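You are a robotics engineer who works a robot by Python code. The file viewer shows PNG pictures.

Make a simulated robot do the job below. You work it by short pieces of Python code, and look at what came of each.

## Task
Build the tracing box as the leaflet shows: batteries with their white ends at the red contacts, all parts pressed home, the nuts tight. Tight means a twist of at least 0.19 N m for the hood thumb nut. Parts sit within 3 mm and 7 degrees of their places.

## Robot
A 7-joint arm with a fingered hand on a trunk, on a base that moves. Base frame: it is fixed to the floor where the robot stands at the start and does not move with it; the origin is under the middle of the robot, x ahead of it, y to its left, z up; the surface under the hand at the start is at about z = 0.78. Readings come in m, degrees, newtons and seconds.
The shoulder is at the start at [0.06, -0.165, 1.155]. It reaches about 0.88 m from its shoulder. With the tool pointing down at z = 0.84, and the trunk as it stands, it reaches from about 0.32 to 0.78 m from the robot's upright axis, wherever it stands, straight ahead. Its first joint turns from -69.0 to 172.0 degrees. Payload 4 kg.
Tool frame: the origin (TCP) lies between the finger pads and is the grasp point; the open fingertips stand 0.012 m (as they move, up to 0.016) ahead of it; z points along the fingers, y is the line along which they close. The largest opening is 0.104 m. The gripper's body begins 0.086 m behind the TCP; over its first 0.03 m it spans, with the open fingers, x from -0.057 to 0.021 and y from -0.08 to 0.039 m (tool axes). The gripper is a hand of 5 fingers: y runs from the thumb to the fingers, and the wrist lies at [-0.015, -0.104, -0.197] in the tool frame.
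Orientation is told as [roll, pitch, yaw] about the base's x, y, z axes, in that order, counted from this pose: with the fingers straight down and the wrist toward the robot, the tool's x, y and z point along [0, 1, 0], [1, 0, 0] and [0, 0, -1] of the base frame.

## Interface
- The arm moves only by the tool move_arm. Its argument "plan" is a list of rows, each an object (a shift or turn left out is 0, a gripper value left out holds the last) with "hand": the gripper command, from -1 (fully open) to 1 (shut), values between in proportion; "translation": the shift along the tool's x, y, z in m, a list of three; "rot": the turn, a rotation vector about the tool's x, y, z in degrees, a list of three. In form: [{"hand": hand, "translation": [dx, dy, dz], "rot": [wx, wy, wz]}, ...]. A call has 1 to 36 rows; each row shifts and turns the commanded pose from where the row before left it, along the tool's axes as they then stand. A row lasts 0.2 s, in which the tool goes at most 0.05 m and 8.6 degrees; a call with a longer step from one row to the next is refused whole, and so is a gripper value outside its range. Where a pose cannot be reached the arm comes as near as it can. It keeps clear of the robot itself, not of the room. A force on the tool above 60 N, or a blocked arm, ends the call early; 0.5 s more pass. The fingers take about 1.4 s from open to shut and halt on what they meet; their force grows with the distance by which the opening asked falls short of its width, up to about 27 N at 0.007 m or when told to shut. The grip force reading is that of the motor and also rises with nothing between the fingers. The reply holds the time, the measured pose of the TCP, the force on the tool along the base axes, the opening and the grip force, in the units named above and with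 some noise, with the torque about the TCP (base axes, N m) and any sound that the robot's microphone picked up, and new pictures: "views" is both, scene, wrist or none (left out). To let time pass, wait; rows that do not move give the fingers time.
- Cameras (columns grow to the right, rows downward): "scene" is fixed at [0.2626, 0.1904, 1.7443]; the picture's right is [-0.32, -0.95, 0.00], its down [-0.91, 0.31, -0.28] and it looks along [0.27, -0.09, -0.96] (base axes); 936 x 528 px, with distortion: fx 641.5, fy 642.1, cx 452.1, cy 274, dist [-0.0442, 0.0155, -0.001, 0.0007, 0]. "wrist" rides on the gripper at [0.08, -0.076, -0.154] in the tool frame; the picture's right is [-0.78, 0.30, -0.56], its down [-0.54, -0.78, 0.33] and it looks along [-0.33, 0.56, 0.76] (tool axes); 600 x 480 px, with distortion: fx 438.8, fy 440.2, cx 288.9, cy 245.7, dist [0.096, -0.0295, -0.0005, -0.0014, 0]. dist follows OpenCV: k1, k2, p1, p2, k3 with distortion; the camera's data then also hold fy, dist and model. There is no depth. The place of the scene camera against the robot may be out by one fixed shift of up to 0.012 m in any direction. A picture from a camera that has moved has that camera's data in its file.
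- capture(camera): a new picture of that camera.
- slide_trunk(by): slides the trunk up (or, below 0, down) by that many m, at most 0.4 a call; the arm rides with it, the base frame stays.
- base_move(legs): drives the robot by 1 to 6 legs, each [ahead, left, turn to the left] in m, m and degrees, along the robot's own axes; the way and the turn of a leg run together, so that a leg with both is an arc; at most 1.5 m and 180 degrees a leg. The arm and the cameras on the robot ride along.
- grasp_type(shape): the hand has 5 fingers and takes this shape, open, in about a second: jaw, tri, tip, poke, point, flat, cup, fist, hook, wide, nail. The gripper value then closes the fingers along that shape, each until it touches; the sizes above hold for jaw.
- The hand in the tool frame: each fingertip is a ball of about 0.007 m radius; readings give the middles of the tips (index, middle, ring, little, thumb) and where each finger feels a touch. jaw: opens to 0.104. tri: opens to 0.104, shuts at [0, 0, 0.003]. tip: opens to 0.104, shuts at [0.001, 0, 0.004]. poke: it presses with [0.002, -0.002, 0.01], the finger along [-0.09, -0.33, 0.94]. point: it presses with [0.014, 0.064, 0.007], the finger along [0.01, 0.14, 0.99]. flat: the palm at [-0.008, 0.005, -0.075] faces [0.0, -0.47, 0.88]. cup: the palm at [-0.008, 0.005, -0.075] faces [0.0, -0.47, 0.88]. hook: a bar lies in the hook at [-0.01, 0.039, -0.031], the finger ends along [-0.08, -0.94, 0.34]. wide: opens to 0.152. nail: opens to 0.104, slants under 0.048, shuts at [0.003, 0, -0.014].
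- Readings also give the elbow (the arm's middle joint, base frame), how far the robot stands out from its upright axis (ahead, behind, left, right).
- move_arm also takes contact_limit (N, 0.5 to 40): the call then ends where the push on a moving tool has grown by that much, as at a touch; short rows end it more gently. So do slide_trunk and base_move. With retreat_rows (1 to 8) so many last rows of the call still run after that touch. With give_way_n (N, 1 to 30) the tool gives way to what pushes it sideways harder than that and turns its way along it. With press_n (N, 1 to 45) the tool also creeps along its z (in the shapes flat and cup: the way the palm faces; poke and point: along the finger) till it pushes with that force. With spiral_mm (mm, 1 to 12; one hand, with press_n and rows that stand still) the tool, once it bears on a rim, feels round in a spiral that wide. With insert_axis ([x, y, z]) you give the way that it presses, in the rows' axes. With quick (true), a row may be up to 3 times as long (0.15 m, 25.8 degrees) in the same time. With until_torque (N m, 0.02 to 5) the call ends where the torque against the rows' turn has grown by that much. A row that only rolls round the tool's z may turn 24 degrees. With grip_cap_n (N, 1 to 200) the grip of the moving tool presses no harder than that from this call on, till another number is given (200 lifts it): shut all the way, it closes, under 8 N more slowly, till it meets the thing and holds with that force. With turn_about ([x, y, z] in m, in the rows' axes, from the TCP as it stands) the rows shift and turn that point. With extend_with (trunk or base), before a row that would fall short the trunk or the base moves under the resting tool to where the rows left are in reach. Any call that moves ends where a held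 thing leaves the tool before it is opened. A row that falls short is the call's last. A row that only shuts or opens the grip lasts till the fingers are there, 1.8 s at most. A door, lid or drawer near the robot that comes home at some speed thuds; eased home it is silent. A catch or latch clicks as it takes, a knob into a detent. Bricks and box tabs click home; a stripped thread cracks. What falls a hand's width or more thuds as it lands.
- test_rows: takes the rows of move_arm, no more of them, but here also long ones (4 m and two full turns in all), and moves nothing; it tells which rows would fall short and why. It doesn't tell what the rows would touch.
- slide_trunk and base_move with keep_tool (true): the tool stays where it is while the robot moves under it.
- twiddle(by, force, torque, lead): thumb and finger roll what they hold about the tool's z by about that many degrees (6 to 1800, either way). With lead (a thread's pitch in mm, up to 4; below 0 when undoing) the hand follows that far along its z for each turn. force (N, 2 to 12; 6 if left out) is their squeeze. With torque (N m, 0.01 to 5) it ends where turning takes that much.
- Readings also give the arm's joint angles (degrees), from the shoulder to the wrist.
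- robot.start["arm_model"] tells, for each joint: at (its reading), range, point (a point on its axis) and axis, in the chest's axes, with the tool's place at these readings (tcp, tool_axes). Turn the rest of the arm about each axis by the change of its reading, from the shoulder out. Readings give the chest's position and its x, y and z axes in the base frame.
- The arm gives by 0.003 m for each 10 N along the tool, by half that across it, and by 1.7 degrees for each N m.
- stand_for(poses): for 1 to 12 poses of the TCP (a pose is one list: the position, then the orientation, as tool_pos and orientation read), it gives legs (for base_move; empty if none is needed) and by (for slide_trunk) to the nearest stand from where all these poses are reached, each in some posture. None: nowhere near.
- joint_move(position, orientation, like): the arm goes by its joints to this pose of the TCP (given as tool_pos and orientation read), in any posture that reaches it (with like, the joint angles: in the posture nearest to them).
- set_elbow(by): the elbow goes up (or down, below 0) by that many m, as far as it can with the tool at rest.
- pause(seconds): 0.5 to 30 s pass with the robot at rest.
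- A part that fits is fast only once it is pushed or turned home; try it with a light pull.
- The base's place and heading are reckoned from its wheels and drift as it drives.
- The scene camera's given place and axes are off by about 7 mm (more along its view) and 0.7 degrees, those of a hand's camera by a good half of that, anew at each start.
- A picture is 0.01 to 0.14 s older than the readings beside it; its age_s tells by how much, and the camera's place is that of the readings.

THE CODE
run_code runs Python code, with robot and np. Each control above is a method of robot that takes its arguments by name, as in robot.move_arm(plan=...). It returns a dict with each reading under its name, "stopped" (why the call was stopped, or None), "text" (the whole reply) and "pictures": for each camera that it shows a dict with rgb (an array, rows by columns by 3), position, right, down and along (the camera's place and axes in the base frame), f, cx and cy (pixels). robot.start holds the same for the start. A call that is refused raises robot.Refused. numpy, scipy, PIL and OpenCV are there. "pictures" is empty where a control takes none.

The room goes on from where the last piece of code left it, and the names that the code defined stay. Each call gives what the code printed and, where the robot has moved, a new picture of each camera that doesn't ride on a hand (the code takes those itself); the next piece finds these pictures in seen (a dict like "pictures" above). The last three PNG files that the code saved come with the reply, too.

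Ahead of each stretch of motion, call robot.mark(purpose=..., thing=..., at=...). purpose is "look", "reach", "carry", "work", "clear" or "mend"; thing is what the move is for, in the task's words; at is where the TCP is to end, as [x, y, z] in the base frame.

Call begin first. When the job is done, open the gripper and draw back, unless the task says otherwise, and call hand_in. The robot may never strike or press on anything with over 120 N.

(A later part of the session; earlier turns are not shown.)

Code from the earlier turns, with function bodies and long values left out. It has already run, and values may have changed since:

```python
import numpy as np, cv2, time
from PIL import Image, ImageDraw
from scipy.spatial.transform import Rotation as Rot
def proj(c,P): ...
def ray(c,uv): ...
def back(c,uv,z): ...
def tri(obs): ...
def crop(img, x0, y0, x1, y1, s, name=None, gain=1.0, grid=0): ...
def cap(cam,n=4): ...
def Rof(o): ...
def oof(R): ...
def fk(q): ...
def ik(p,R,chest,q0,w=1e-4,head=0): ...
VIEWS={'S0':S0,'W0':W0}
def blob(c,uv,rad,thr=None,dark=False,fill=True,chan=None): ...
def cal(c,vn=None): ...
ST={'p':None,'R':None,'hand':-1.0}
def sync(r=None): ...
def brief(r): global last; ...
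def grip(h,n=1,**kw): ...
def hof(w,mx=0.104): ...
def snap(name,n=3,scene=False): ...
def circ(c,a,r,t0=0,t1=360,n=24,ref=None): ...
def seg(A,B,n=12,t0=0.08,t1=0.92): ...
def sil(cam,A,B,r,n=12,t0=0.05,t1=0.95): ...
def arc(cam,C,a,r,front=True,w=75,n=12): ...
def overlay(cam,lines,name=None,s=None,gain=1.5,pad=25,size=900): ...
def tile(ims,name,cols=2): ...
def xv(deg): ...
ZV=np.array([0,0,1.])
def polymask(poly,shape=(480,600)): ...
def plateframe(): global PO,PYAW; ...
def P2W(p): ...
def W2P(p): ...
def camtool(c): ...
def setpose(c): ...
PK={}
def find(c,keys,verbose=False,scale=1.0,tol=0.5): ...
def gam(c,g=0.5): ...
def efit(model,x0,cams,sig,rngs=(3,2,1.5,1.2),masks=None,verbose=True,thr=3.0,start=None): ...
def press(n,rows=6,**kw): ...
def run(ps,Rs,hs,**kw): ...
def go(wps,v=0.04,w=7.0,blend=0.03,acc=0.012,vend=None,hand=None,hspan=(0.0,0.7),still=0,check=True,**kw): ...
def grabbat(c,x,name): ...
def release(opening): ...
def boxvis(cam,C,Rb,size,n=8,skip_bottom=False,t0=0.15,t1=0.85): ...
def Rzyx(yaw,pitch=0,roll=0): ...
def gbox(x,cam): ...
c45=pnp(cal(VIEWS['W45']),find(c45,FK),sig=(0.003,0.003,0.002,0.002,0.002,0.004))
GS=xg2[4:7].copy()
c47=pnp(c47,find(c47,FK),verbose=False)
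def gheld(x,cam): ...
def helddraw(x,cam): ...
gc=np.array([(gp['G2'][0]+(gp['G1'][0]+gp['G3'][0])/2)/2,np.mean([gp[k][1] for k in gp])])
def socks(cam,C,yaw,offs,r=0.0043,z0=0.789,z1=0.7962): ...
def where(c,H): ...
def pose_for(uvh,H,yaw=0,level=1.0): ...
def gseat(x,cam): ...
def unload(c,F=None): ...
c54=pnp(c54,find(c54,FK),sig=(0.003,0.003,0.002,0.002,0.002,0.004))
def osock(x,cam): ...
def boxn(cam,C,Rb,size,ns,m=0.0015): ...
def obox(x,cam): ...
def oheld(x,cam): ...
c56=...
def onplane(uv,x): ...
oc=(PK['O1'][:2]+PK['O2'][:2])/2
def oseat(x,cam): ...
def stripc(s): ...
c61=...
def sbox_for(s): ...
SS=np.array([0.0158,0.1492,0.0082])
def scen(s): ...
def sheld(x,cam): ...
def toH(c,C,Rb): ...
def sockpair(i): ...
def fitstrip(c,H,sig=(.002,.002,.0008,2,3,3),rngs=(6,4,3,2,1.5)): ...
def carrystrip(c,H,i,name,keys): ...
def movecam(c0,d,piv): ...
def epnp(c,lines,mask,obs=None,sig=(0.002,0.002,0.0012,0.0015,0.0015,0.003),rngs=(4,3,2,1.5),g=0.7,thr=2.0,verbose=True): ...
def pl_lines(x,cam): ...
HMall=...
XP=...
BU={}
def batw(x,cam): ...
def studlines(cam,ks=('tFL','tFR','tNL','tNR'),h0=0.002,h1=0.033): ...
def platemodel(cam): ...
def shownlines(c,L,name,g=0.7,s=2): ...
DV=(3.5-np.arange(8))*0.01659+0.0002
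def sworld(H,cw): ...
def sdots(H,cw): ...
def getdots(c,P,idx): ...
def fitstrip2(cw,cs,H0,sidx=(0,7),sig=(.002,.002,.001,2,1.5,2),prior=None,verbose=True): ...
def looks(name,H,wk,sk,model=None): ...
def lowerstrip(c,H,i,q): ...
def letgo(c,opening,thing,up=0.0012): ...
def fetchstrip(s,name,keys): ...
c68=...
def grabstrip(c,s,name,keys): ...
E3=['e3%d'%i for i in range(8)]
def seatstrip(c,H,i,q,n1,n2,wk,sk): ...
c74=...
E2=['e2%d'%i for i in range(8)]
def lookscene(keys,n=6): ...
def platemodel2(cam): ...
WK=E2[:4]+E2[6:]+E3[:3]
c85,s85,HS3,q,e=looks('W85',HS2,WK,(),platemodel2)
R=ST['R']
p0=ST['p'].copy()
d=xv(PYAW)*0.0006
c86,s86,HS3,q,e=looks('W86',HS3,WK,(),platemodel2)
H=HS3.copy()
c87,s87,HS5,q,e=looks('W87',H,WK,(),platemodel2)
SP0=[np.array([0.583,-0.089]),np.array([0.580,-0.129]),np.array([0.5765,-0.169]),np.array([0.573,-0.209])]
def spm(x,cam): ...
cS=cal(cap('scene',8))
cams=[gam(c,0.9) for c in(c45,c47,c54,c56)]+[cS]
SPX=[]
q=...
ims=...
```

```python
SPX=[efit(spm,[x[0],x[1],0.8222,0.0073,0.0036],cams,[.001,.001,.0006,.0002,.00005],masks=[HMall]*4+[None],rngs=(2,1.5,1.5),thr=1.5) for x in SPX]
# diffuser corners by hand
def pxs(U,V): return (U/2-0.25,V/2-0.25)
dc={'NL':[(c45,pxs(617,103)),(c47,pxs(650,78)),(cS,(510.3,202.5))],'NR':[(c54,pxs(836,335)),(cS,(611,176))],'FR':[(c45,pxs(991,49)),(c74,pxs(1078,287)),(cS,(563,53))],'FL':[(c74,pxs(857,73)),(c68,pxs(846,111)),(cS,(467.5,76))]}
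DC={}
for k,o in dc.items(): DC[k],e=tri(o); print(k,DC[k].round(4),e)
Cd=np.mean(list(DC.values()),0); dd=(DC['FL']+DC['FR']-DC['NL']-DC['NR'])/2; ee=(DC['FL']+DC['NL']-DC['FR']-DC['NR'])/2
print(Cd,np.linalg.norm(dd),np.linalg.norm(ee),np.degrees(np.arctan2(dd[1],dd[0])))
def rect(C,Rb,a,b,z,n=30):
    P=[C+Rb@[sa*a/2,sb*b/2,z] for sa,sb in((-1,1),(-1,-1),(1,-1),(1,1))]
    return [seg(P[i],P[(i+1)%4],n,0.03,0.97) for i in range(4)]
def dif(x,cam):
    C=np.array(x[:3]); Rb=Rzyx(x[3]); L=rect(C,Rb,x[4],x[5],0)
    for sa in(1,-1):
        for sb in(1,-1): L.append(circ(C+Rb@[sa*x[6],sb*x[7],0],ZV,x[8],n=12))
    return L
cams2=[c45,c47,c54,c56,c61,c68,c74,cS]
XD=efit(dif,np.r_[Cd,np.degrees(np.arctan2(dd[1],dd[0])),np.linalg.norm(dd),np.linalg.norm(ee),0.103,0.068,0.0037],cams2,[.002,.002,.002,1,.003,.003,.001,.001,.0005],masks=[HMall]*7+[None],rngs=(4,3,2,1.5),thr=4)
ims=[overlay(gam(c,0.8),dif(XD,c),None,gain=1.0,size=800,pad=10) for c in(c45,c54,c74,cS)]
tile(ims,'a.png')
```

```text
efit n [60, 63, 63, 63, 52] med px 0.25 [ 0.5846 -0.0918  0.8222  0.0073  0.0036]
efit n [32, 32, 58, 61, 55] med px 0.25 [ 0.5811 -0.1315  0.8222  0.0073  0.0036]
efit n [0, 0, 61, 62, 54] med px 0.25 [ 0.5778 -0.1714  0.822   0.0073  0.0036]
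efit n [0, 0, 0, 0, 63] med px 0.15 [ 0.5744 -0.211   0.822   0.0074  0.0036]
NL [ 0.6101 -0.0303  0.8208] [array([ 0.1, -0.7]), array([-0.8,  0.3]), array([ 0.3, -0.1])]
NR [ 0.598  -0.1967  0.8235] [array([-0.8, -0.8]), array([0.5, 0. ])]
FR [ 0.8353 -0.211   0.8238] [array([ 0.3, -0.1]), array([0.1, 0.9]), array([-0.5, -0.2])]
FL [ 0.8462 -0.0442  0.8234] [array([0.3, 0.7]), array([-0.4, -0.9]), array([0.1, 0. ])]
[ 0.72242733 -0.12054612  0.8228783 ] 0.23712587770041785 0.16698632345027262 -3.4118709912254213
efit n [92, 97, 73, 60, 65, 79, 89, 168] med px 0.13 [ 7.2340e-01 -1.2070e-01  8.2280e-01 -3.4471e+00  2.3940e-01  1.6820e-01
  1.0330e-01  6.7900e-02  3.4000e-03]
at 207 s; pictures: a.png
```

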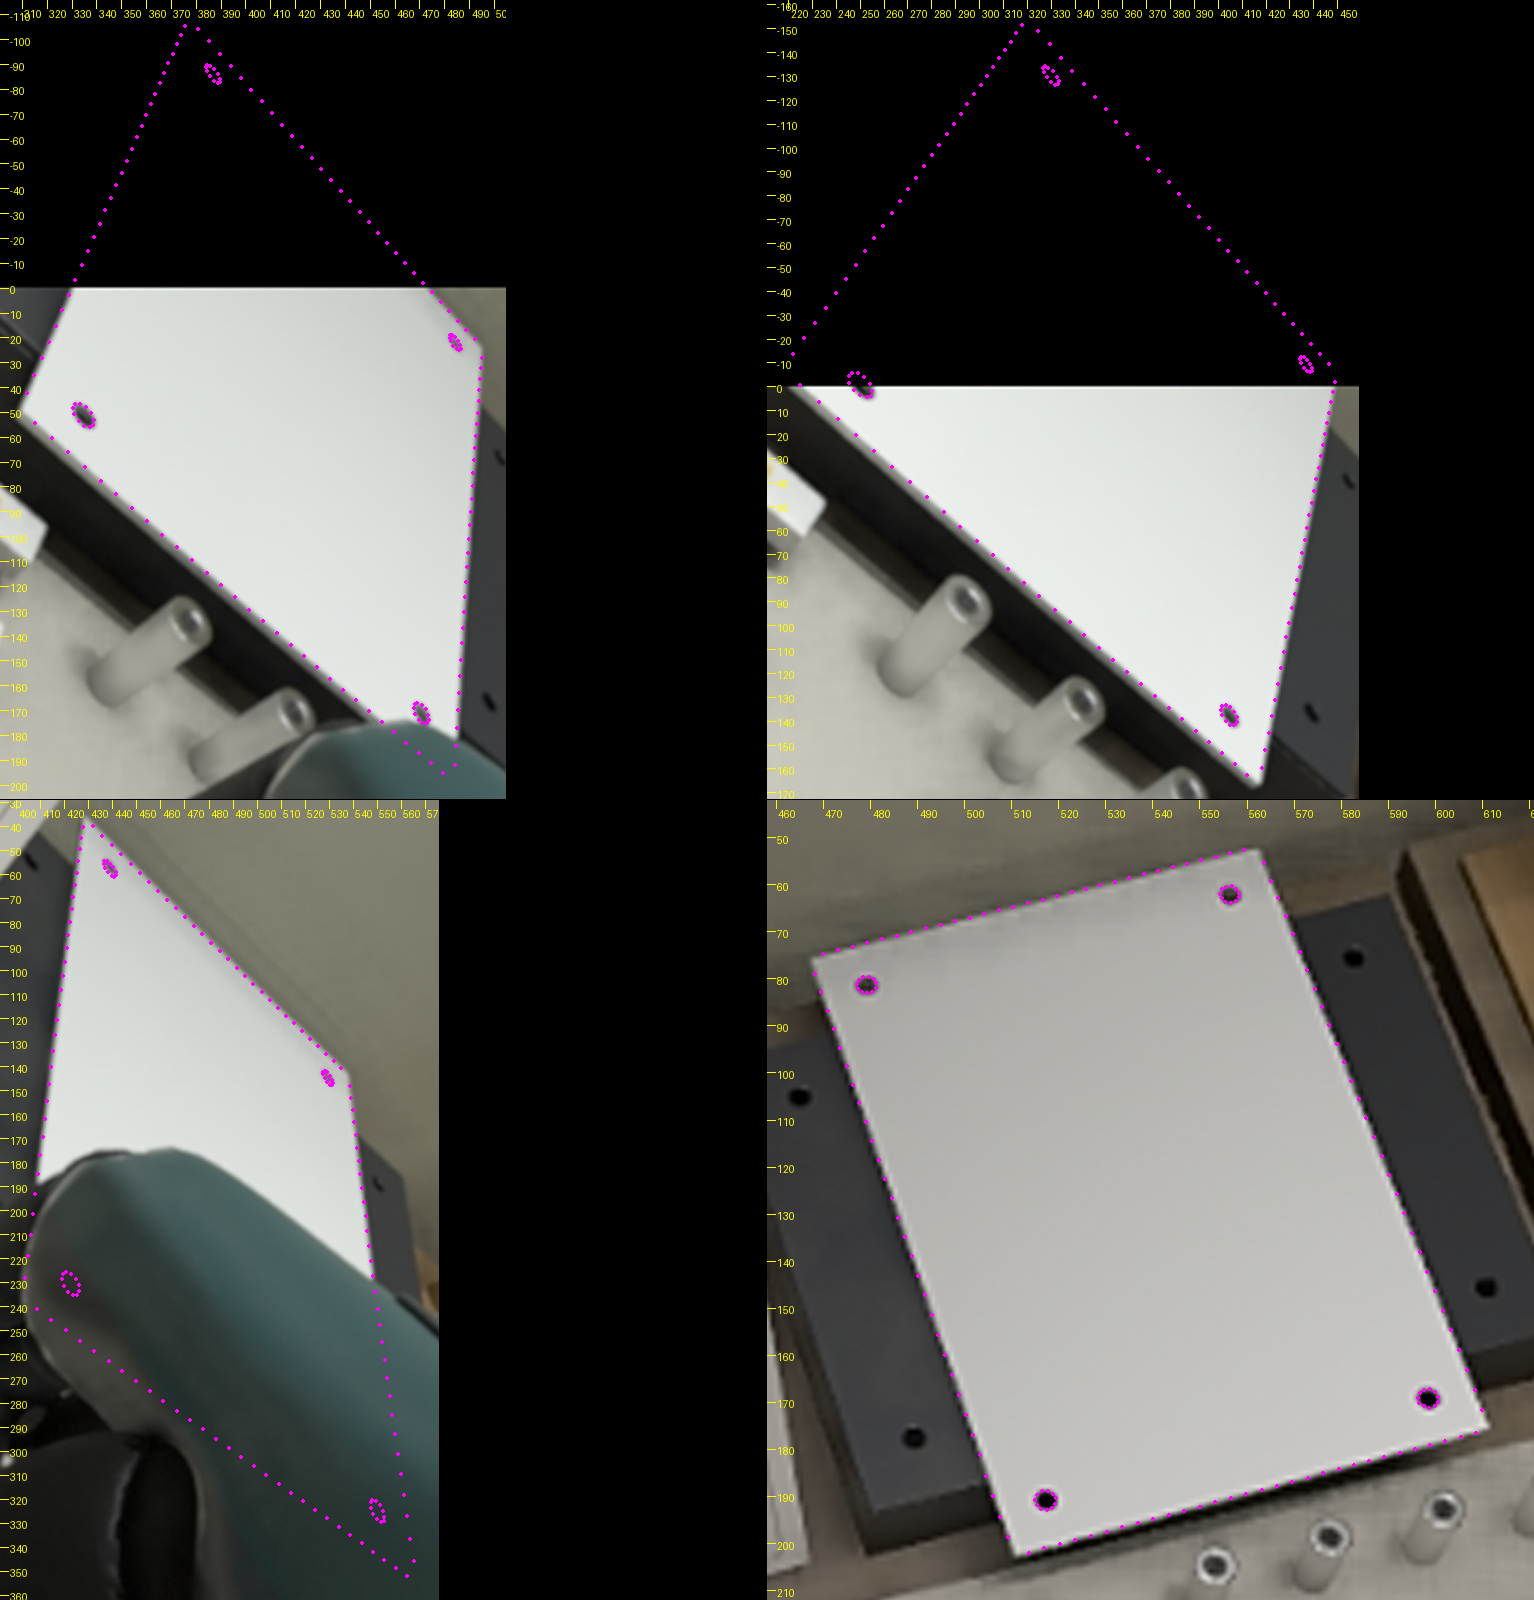

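```python
crop(cS['rgb'],580,0,800,260,5,'a.png',1.4,grid=20)
ims=[crop(gam(c,0.8)['rgb'],420,0,600,300,4,None,1.2,grid=20) for c in(c54,c56,c45)]
tile(ims,'b.png',3)
```

```text
at 207 s; pictures: a.png
```

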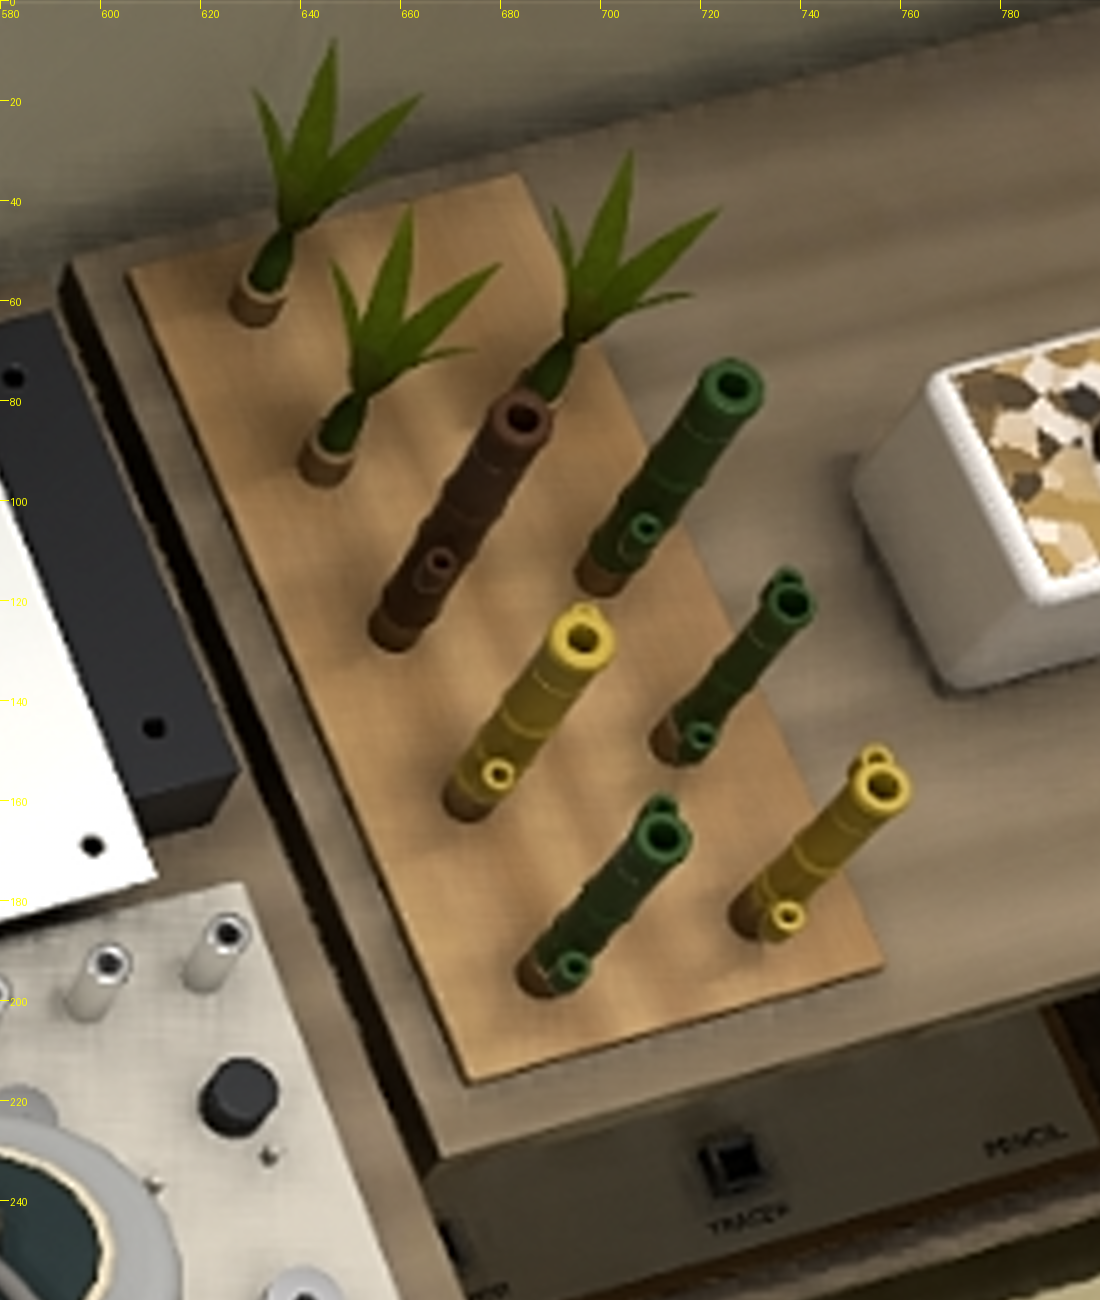

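```python
P,e=tri([(cS,(631.5,61)),(c54,pxs(998,218)),(c45,pxs(1078,262))]); print('cup1',P.round(3),e)
P,e=tri([(cS,(645,93)),(c54,pxs(993,302)),(c45,pxs(1080,347))]); print('cup2',P.round(3),e)
zb=0.79
ST_=[((659,126),(684,83)),((674,160),(696,127.5)),((688.5,195),(712,167)),((700,115),(726,77)),((715,149),(738,120)),((731,183),(756,157))]
BAM=[]
for b,t in ST_:
    B=back(cS,b,zb); zs=np.linspace(0.8,1.1,301); T=min(zs,key=lambda z:np.linalg.norm(back(cS,t,z)[:2]-B[:2])); BAM.append(np.r_[B[:2],T]); print(B.round(3),round(T,3))
chest=np.array(last['chest_position']) if 'chest_position' in last else np.array([0.0508,0.1604,1.1508]); print([k for k in last])
qn=np.array(last['joint_angles'])
for yaw in (65,-75):
    for s in (0,3):
        p=np.r_[SPX[s][:2],0.8175]; q,e,a=ik(p,Rof([0,0,yaw]),chest,np.array([65,80,-90,120,30,-60,70.]) if yaw<0 else np.array([70,90,-80,100,40,-30,20.])); print(yaw,s,q.round(0),round(e,4),round(a,2),(fk(q)[2][[3,5]]+chest).round(3).tolist())
```

```text
cup1 [ 0.798 -0.33   0.796] [array([-0. , -0.1]), array([-0.9,  0. ]), array([0.9, 0.1])]
cup2 [ 0.732 -0.326  0.796] [array([ 0.3, -0. ]), array([-1.2, -0.1]), array([ 0.8, -0.2])]
[ 0.668 -0.324  0.79 ] 0.916
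[ 0.602 -0.321  0.79 ] 0.895
[ 0.537 -0.316  0.79 ] 0.891
[ 0.664 -0.399  0.79 ] 0.901
[ 0.598 -0.395  0.79 ] 0.883
[ 0.533 -0.392  0.79 ] 0.882
['stopped', 'text', 'time_s', 'tool_pos', 'orientation', 'wrist_force', 'torque', 'opening', 'gripper_force', 'shape', 'fingertips', 'touch', 'joint angles', 'elbow', "joints allow a turn about the tool's z of", 'trunk travel left (down, up)', 'robot x, y, heading', 'stands out', 'chest position', 'chest axes', 'pictures', 'short', 'bad']
Traceback (most recent call last):
  File "code134", line 9, in <module>
    qn=np.array(last['joint_angles'])
                ~~~~^^^^^^^^^^^^^^^^
KeyError: 'joint_angles'
at 207 s; pictures: none, as the robot has not moved
```

```python
BL=back(cS,(213,277),0.785); BR=back(cS,(466,204.5),0.785); eb=(BL-BR)/np.linalg.norm(BL-BR)
for b,uv in((BL,(118,108)),(BR,(438,24))):
    d=ray(cS,uv)[0]; s=((b-cS['position'])@eb)/(d@eb); T=cS['position']+d*s; print(b.round(3),T.round(3),'slope',np.degrees(np.arctan2(T[2]-b[2],np.linalg.norm((T-b)[:2]))).round(1))
SH=0.0332; SR=0.0073
PHELD=np.array([0.0005,-0.0008,0.0035])   # point of the spacer's axis between the pads
def matmodel(left):
    def m(cam):
        L=dif(XD,cam)
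        for i in left: L+=spm(SPX[i],cam)
        return L
    return m
def fetchsp(i,name,z0=0.868):
    sync(); Rg=Rof([0,-3,65]); t=np.r_[SPX[i][:2],0.8152]-Rg@PHELD
    robot.mark(purpose='reach',thing='spacer',at=[float(v) for v in t])
    p0=ST['p'].copy()
    r=go([([p0[0],p0[1],z0],None),([t[0]-0.008,t[1]+0.03,z0],Rg),([t[0],t[1],0.842],Rg)],blend=0.025,still=1,hand=hof(0.024),hspan=(0.2,0.5))
    c=cal(snap(name,3)); c=epnp(c,matmodel(range(i,4)),HMall,rngs=(6,4,3,2,1.5),g=0.9); print(camtool(c)[0])
    shownlines(c,matmodel(range(i,4))(c),'a.png',0.8)
    return c
c88=fetchsp(0,'W88')
```

```text
[0.662 0.449 0.785] [0.813 0.442 1.045] slope 59.8
[0.644 0.031 0.785] [0.781 0.025 1.062] slope 63.7
time_s: 211.2 | tool_pos: [0.5846, -0.0904, 0.8418] | orientation: [0.0, -2.8, 65.5] | wrist_force: [-0.3, 0.7, 0.2] | torque: [0.02, 0.0, -0.02] | opening: 0.0254 | gripper_force: 0.0 | fingertips: [[0.0, 0.0199, 0.0043], [-0.0087, -0.0032, -0.047], [-0.025, -0.0074, -0.0561], [-0.0379, -0.0083, -0.0622], [0.0003, -0.0197, 0.0036]] | joint angles: [69.5, 66.5, -82.9, 90.1, 114.4, -51.1, -56.0] | elbow: [0.2564, -0.3075, 1.1049] | joints allow a turn about the tool's z of: [200.0, -130.0]
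   err mm [-0.7  1.  -0.2] deg [-0.18  0.08  0.5 ]
mount [ 0.079  -0.075  -0.1532] [-0.05  0.01  0.15]
epnp n 87 med 0.63 mm [-1.7  0.3  0.9] deg [-0.   -0.01 -0.19] {}
[ 0.58429896 -0.08993457  0.84169315]
at 211 s; pictures: scene, a.png
```

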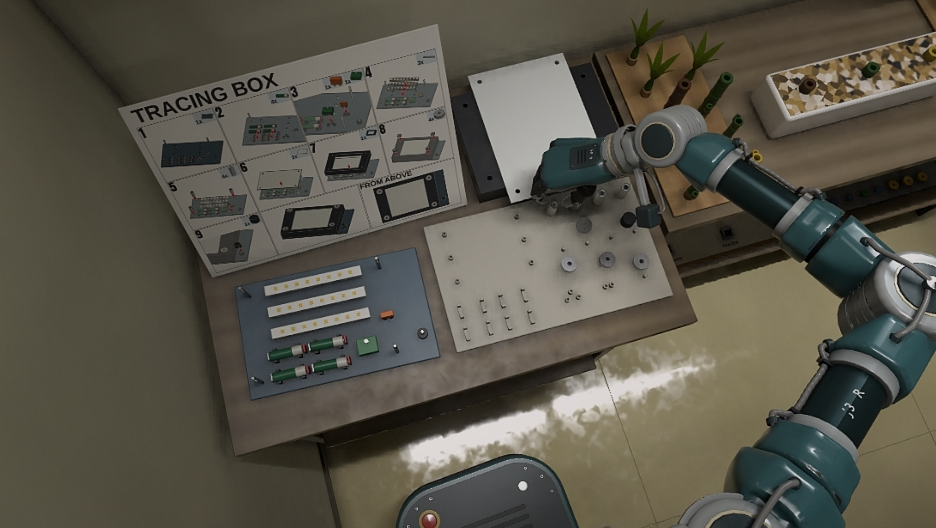

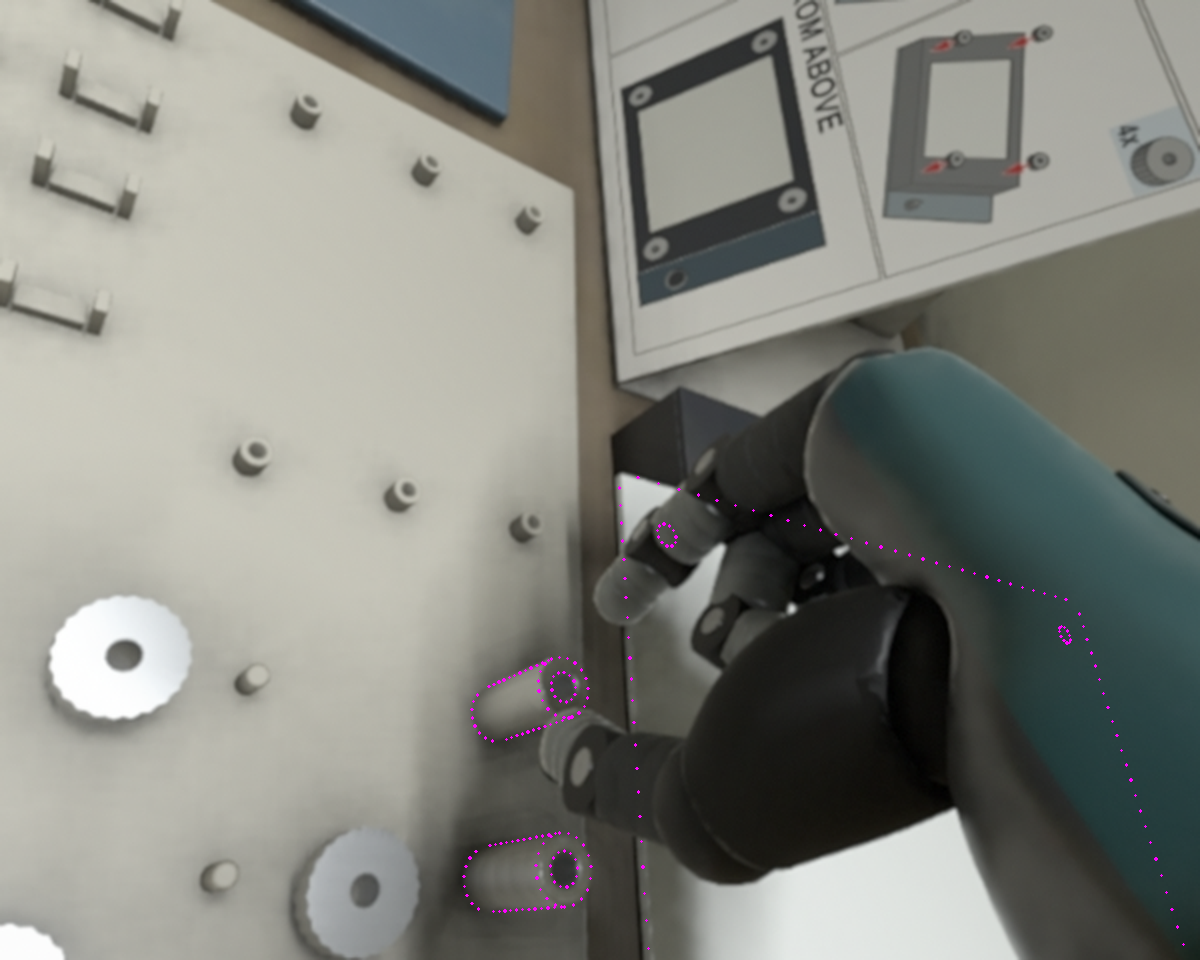

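```python
HMsp=polymask([(268,362),(280,352),(300,352),(312,345),(320,315),(296,305),(296,285),(330,225),(420,170),(480,170),(600,230),(600,480),(500,480),(470,410),(370,450),(268,400)])
def spmodel(left): return lambda cam: sum([spm(SPX[i],cam) for i in left],[])
def pheld(x,cam):
    p,R=camtool(cam); a=R@Rot.from_rotvec([x[3],x[4],0],degrees=True).apply([0,0,1.]); M=p+R@x[:3]
    B=M-a*0.007; A=B+a*SH
    return sil(cam,A,B,SR,14)+[circ(B,a,SR,n=20),circ(B,a,0.0036,n=14),arc(cam,A,a,SR,True,75,14)]
def paxis(x,cam):
    p,R=camtool(cam); a=R@Rot.from_rotvec([x[3],x[4],0],degrees=True).apply([0,0,1.]); M=p+R@x[:3]; return M+a*(SH-0.007),M-a*0.007,a
def grabsp(c,i,name):
    c=epnp(c,spmodel(range(i,4)),HMsp,sig=(0.0015,0.0015,0.0006,0.001,0.001,0.001),rngs=(3,2,1.5),g=0.9)
    setpose(c); Rg=Rof([0,-3,65]); M=np.r_[SPX[i][:2],0.8152]; t=M-Rg@PHELD
    r=go([(t,Rg)],v=0.011,acc=0.005,still=1,check=False,contact_limit=4)
    c=cal(snap(name,2)); c=epnp(c,spmodel(range(i,4)),HMsp,sig=(0.002,0.002,0.0007,0.001,0.001,0.001),rngs=(5,3,2,1.5),g=0.9); p,R=camtool(c); e=R.T@(M-p)-PHELD; print('off mm',(e*1000).round(1),oof(R))
    shownlines(c,spmodel(range(i,4))(c),'a.png',0.7)
    if np.abs(e).max()>0.0035 or r['bad']: return c,None
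    setpose(c); t=ST['p']+R@(e*0.7)
    r=run([t,t],[R]*2,[None,1.0],grip_cap_n=5.5) if (abs(e[0])>0.0009 or np.abs(e).max()>0.0018) else grip(1.0,grip_cap_n=5.5)
    c=cal(snap(name+'b',3)); p,R=camtool(c); a=R.T@(-ZV)
    H=efit(pheld,np.r_[R.T@(M-p),-np.degrees(a[1]),np.degrees(a[0])],[gam(c,0.7)],[.002,.002,.0005,2,2],masks=[HMsp2],rngs=(4,3,2,1.5),thr=1.5)
    overlay(gam(c,0.7),pheld(H,c),'b.png',gain=1.2,size=900,pad=30); return c,H
HMsp2=polymask([(274,352),(284,339),(300,338),(322,348),(345,345),(345,300),(322,312),(300,303),(288,296),(330,225),(420,170),(600,170),(600,480),(274,480)])
c89,HP=grabsp(c88,0,'W89')
```

```text
epnp n 104 med 0.56 mm [-0.1 -0.   0.2] deg [-0.   -0.   -0.02] {}
tool in map [ 0.5842 -0.0899  0.8419] [ 6.000e-02 -2.820e+00  6.514e+01]  reading-map mm [ 0.4 -0.5 -0.1]
time_s: 212.7 | tool_pos: [0.5878, -0.0935, 0.8205] | orientation: [0.2, -2.9, 64.9] | wrist_force: [-0.4, -0.1, -0.3] | torque: [0.0, -0.01, -0.01] | opening: 0.0254 | gripper_force: 0.1 | fingertips: [[0.0, 0.0199, 0.0043], [-0.0087, -0.0032, -0.047], [-0.025, -0.0074, -0.0561], [-0.0379, -0.0083, -0.0622], [0.0003, -0.0197, 0.0036]] | joint angles: [70.0, 65.8, -86.5, 88.2, 116.4, -48.6, -58.5] | elbow: [0.2607, -0.3062, 1.0978] | joints allow a turn about the tool's z of: [30.0, -130.0]
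   err mm [ 2.5 -2.1  1.8] deg [-0.01  0.22 -0.09]
mount [ 0.0801 -0.0752 -0.153 ] [ 0.05  0.   -0.01]
epnp n 99 med 0.38 mm [-1.  -0.3 -0.1] deg [ 0.01 -0.   -0.02] {}
off mm [2.4 0.7 0.6] [ 0.20668847 -2.9478439  64.91121226]
tool in map [ 0.5871 -0.0931  0.8193] [ 0.21 -2.95 64.91]  reading-map mm [ 0.7 -0.4  1.2]
time_s: 214.3 | tool_pos: [0.5863, -0.0923, 0.8169] | orientation: [0.1, -2.8, 64.9] | wrist_force: [-0.5, -0.4, -0.6] | torque: [0.03, -0.02, 0.03] | opening: 0.0113 | gripper_force: 4.7 | fingertips: [[0.0007, 0.0129, 0.0043], [-0.0088, -0.0029, -0.0519], [-0.0245, -0.0068, -0.0595], [-0.0364, -0.0066, -0.0656], [0.0002, -0.0117, 0.0033]] | touch: [[0.0021, 0.0083, 0.003], -, -, -, [0.0001, -0.0065, 0.004]] | joint angles: [69.8, 65.8, -86.5, 88.5, 116.2, -48.3, -58.3] | elbow: [0.2602, -0.3071, 1.0982] | joints allow a turn about the tool's z of: [30.0, -130.0]
   err mm [ 0.5 -0.4 -2. ] deg [-0.18 -0.03 -0.02]
mount [ 0.0799 -0.0757 -0.1538] [ 0.04 -0.05  0.03]
efit n [60] med px 0.32 [ 2.1000e-03  7.0000e-04  1.4000e-03  6.9168e+00 -1.7737e+00]
at 214 s; pictures: scene, a.png, b.png
```

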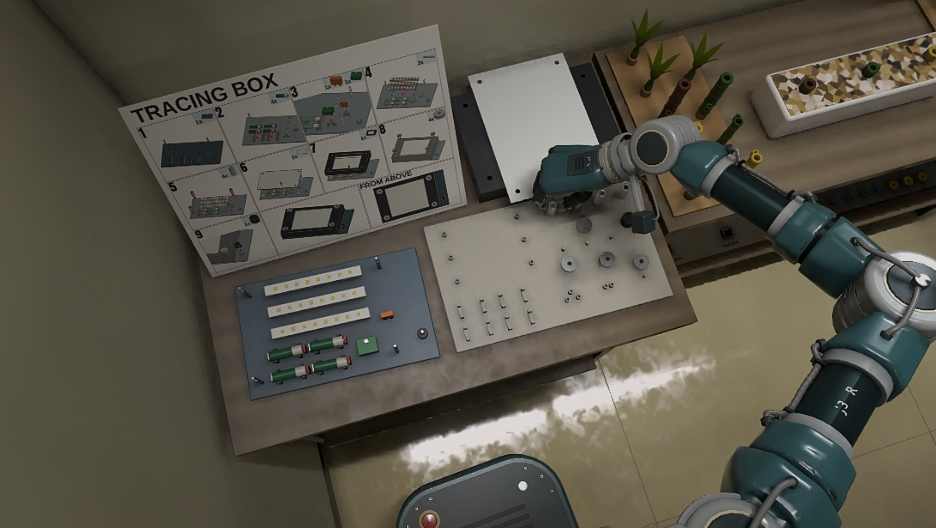

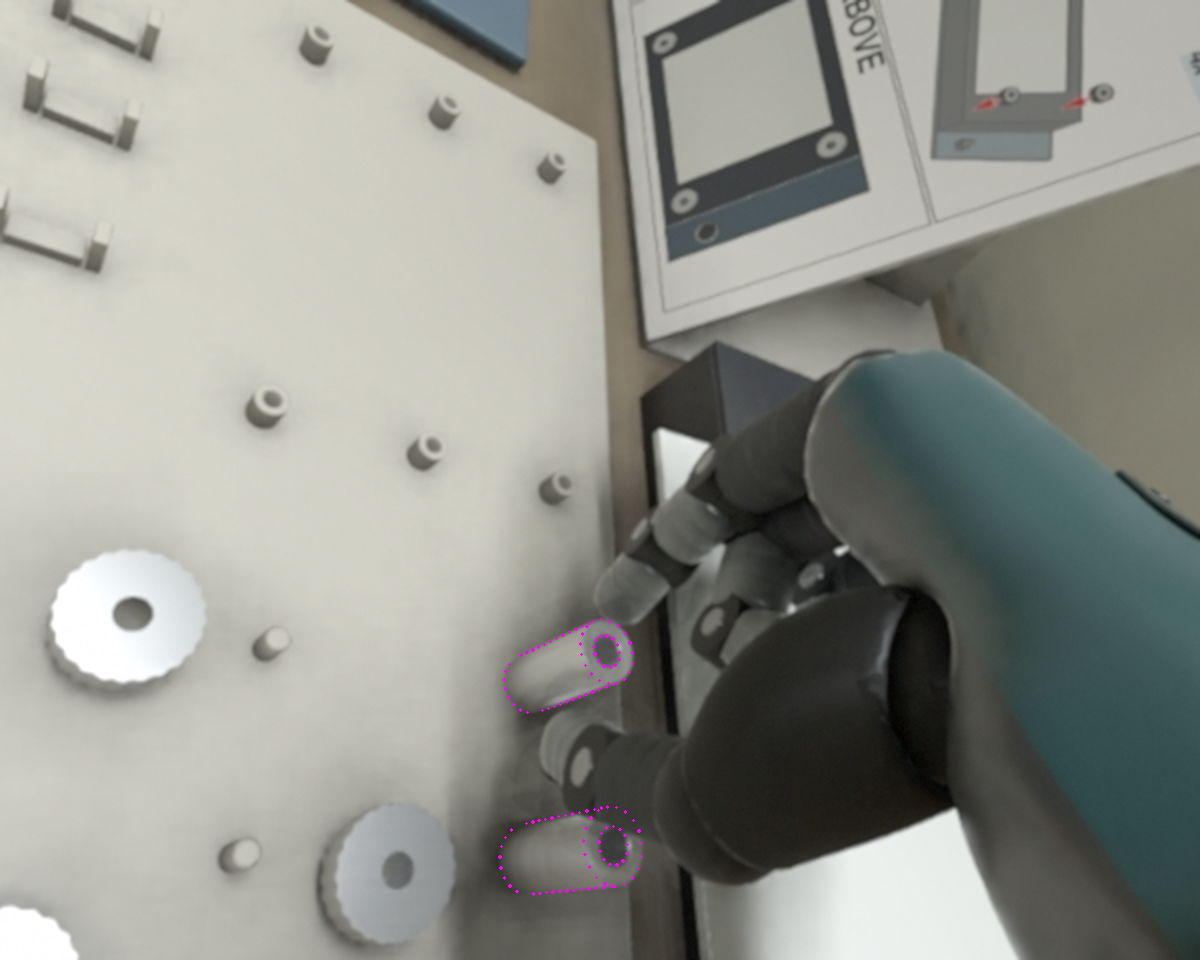

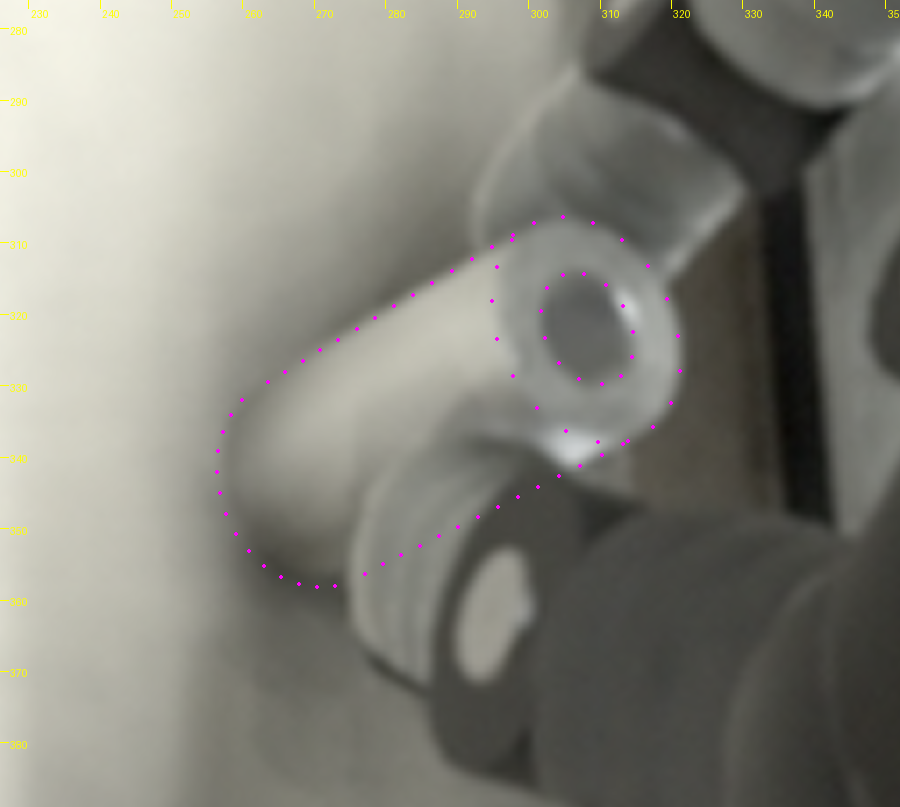

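```python
def spose(uvh,H,yaw):
    """tool pose that puts the spacer upright with its lower end at uvh"""
    Rt=Rot.from_rotvec([H[3],H[4],0],degrees=True).as_matrix(); Rn=Rof([0,0,yaw])@Rt.T
    return P2W(uvh)+ZV*(SH-0.007)-Rn@H[:3],Rn
def carrysp(c,H,k,name,yaw=35):
    sync(); t,Rn=spose([PK[k][0],PK[k][1],0.0495+0.007],H,yaw)
    robot.mark(purpose='carry',thing='spacer',at=[float(v) for v in t-[0,0,0.056]])
    p0=ST['p'].copy(); zc=0.888
    r=go([([p0[0],p0[1],0.862],None),([p0[0]*0.8+t[0]*0.2-0.005,p0[1]+0.08,zc],None),([t[0],t[1]-0.03,zc],Rn),(t,Rn)],blend=0.022,acc=0.009,still=1)
    c=cal(snap(name,4)); Image.fromarray(np.clip(gam(c,0.7)['rgb'],0,255).astype(np.uint8)).resize((1200,960),Image.LANCZOS).save('a.png')
    return c
c90=carrysp(c89,HP,'tFL','W90')
```

```text
time_s: 218.9 | tool_pos: [0.6112, 0.3976, 0.8746] | orientation: [1.8, -6.9, 34.9] | wrist_force: [-0.2, -0.5, 0.2] | torque: [0.04, 0.02, 0.0] | opening: 0.0092 | gripper_force: 5.6 | fingertips: [[0.0007, 0.0129, 0.0043], [-0.008, -0.0028, -0.0578], [-0.0249, -0.0055, -0.0651], [-0.037, -0.0061, -0.0698], [0.0015, -0.0105, 0.0026]] | touch: [[0.0012, 0.0074, 0.0041], -, -, -, [0.0019, -0.0053, 0.0044]] | joint angles: [77.0, 3.6, -90.1, 83.2, 42.7, -57.5, 56.6] | elbow: [0.4392, -0.0022, 1.0785] | joints allow a turn about the tool's z of: [80.0, -100.0]
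   err mm [ 0.  -1.1  1.6] deg [0.01 0.02 0.01]
mount [ 0.0803 -0.0762 -0.1561] [0.08 0.19 0.04]
at 219 s; pictures: scene, a.png
```

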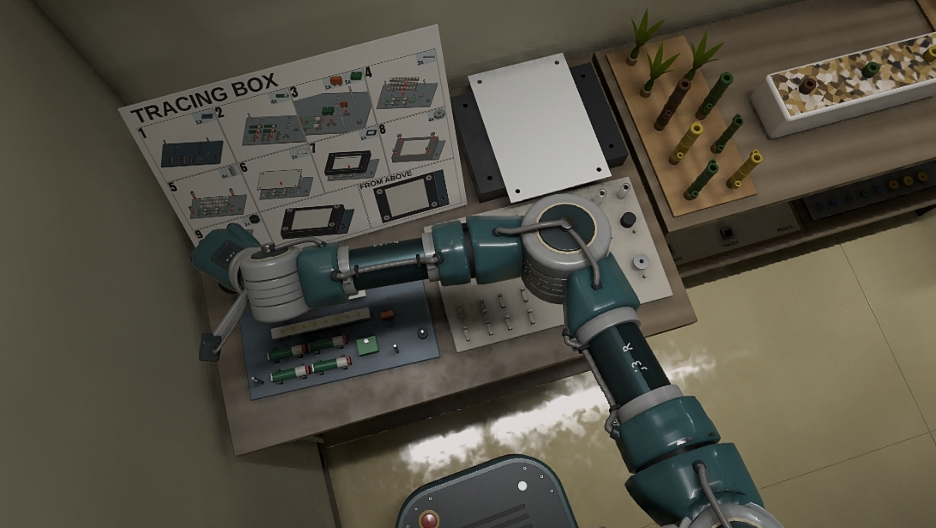

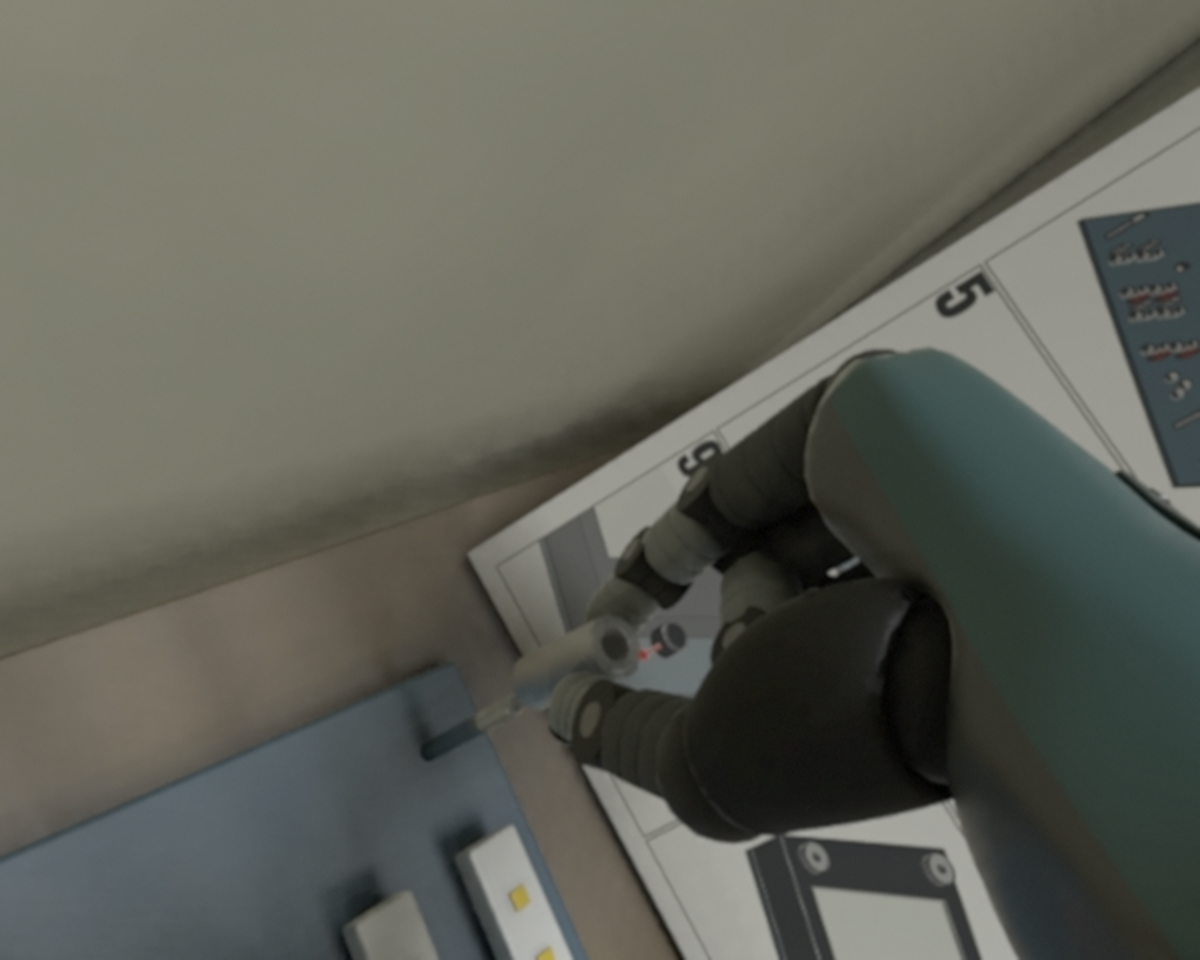

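```python
for i in range(8): PK['e1%d'%i]=np.array([0.06605,DV[i],0.0179])
E1=['e1%d'%i for i in range(8)]
def stripsm(cam): return sum([boxn(cam,P2W([u,0,0.0123]),Rzyx(PYAW),SS,(5,30,3)) for u in(0.06605,0.03195,-0.00225)],[])
def platemodel3(ks):
    return lambda cam: pl_lines(XP,cam)+studlines(cam,ks)+stripsm(cam)+oseat([oc[0],oc[1],0.0138,0,0,0],cam)+boxn(cam,P2W([gc[0],gc[1],0.0138]),Rzyx(PYAW),GS,(10,12,4))+sum([batw(b,cam) for b in BU.values()],[])
def front(fn):
    def m(cam): return [l for l in fn(cam) if (((l-cam['position'])@cam['along'])>0.03).all()]
    return m
HMsp3=polymask([(250,340),(270,315),(290,290),(330,225),(420,170),(480,170),(600,230),(600,480),(500,480),(470,410),(370,450),(268,400),(268,362)])
def looksp(name,H,k,ks,c=None,sig=(.002,.002,.0005,4,4),rngs=(5,4,3,2,1.5)):
    c=cal(snap(name,4)) if c is None else c
    c=epnp(c,front(platemodel3(ks)),HMsp3,find(c,E1+E2+E3),rngs=(5,3,2,1.5),g=0.6,thr=1.5)
    H=efit(pheld,H,[gam(c,0.6)],sig,masks=[HMsp2],rngs=rngs,thr=1.2)
    A,B,a=paxis(H,c); q=W2P(A); e=q-np.r_[PK[k][:2],0.0495]; tilt=np.degrees(Rzyx(PYAW).T@(-a))[:2]
    print('lower end - stud top mm',(e*1000).round(2),'lean deg',tilt.round(1))
    im=overlay(gam(c,0.6),pheld(H,c)+studlines(c,[k],0.002,0.0495),'b.png',gain=1.3,size=1200,pad=25)
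    return c,H,e,tilt
c90,HP2,e,tilt=looksp('W90',HP,'tFL',['tFL'],c=cal(VIEWS['W90']))
shownlines(c90,front(platemodel3(['tFL']))(c90),'a.png',0.6)
```

```text
epnp n 115 med 0.40 mm [1.  1.8 1.2] deg [ 0.03  0.06 -0.13] {'e10': 0.6, 'e11': 1.7}
efit n [59] med px 0.15 [ 2.6000e-03  7.0000e-04  1.6000e-03  3.8518e+00 -1.0554e+00]
lower end - stud top mm [ 1.59  2.06 11.81] lean deg [-1.9 -2.6]
at 219 s; pictures: b.png, a.png
```

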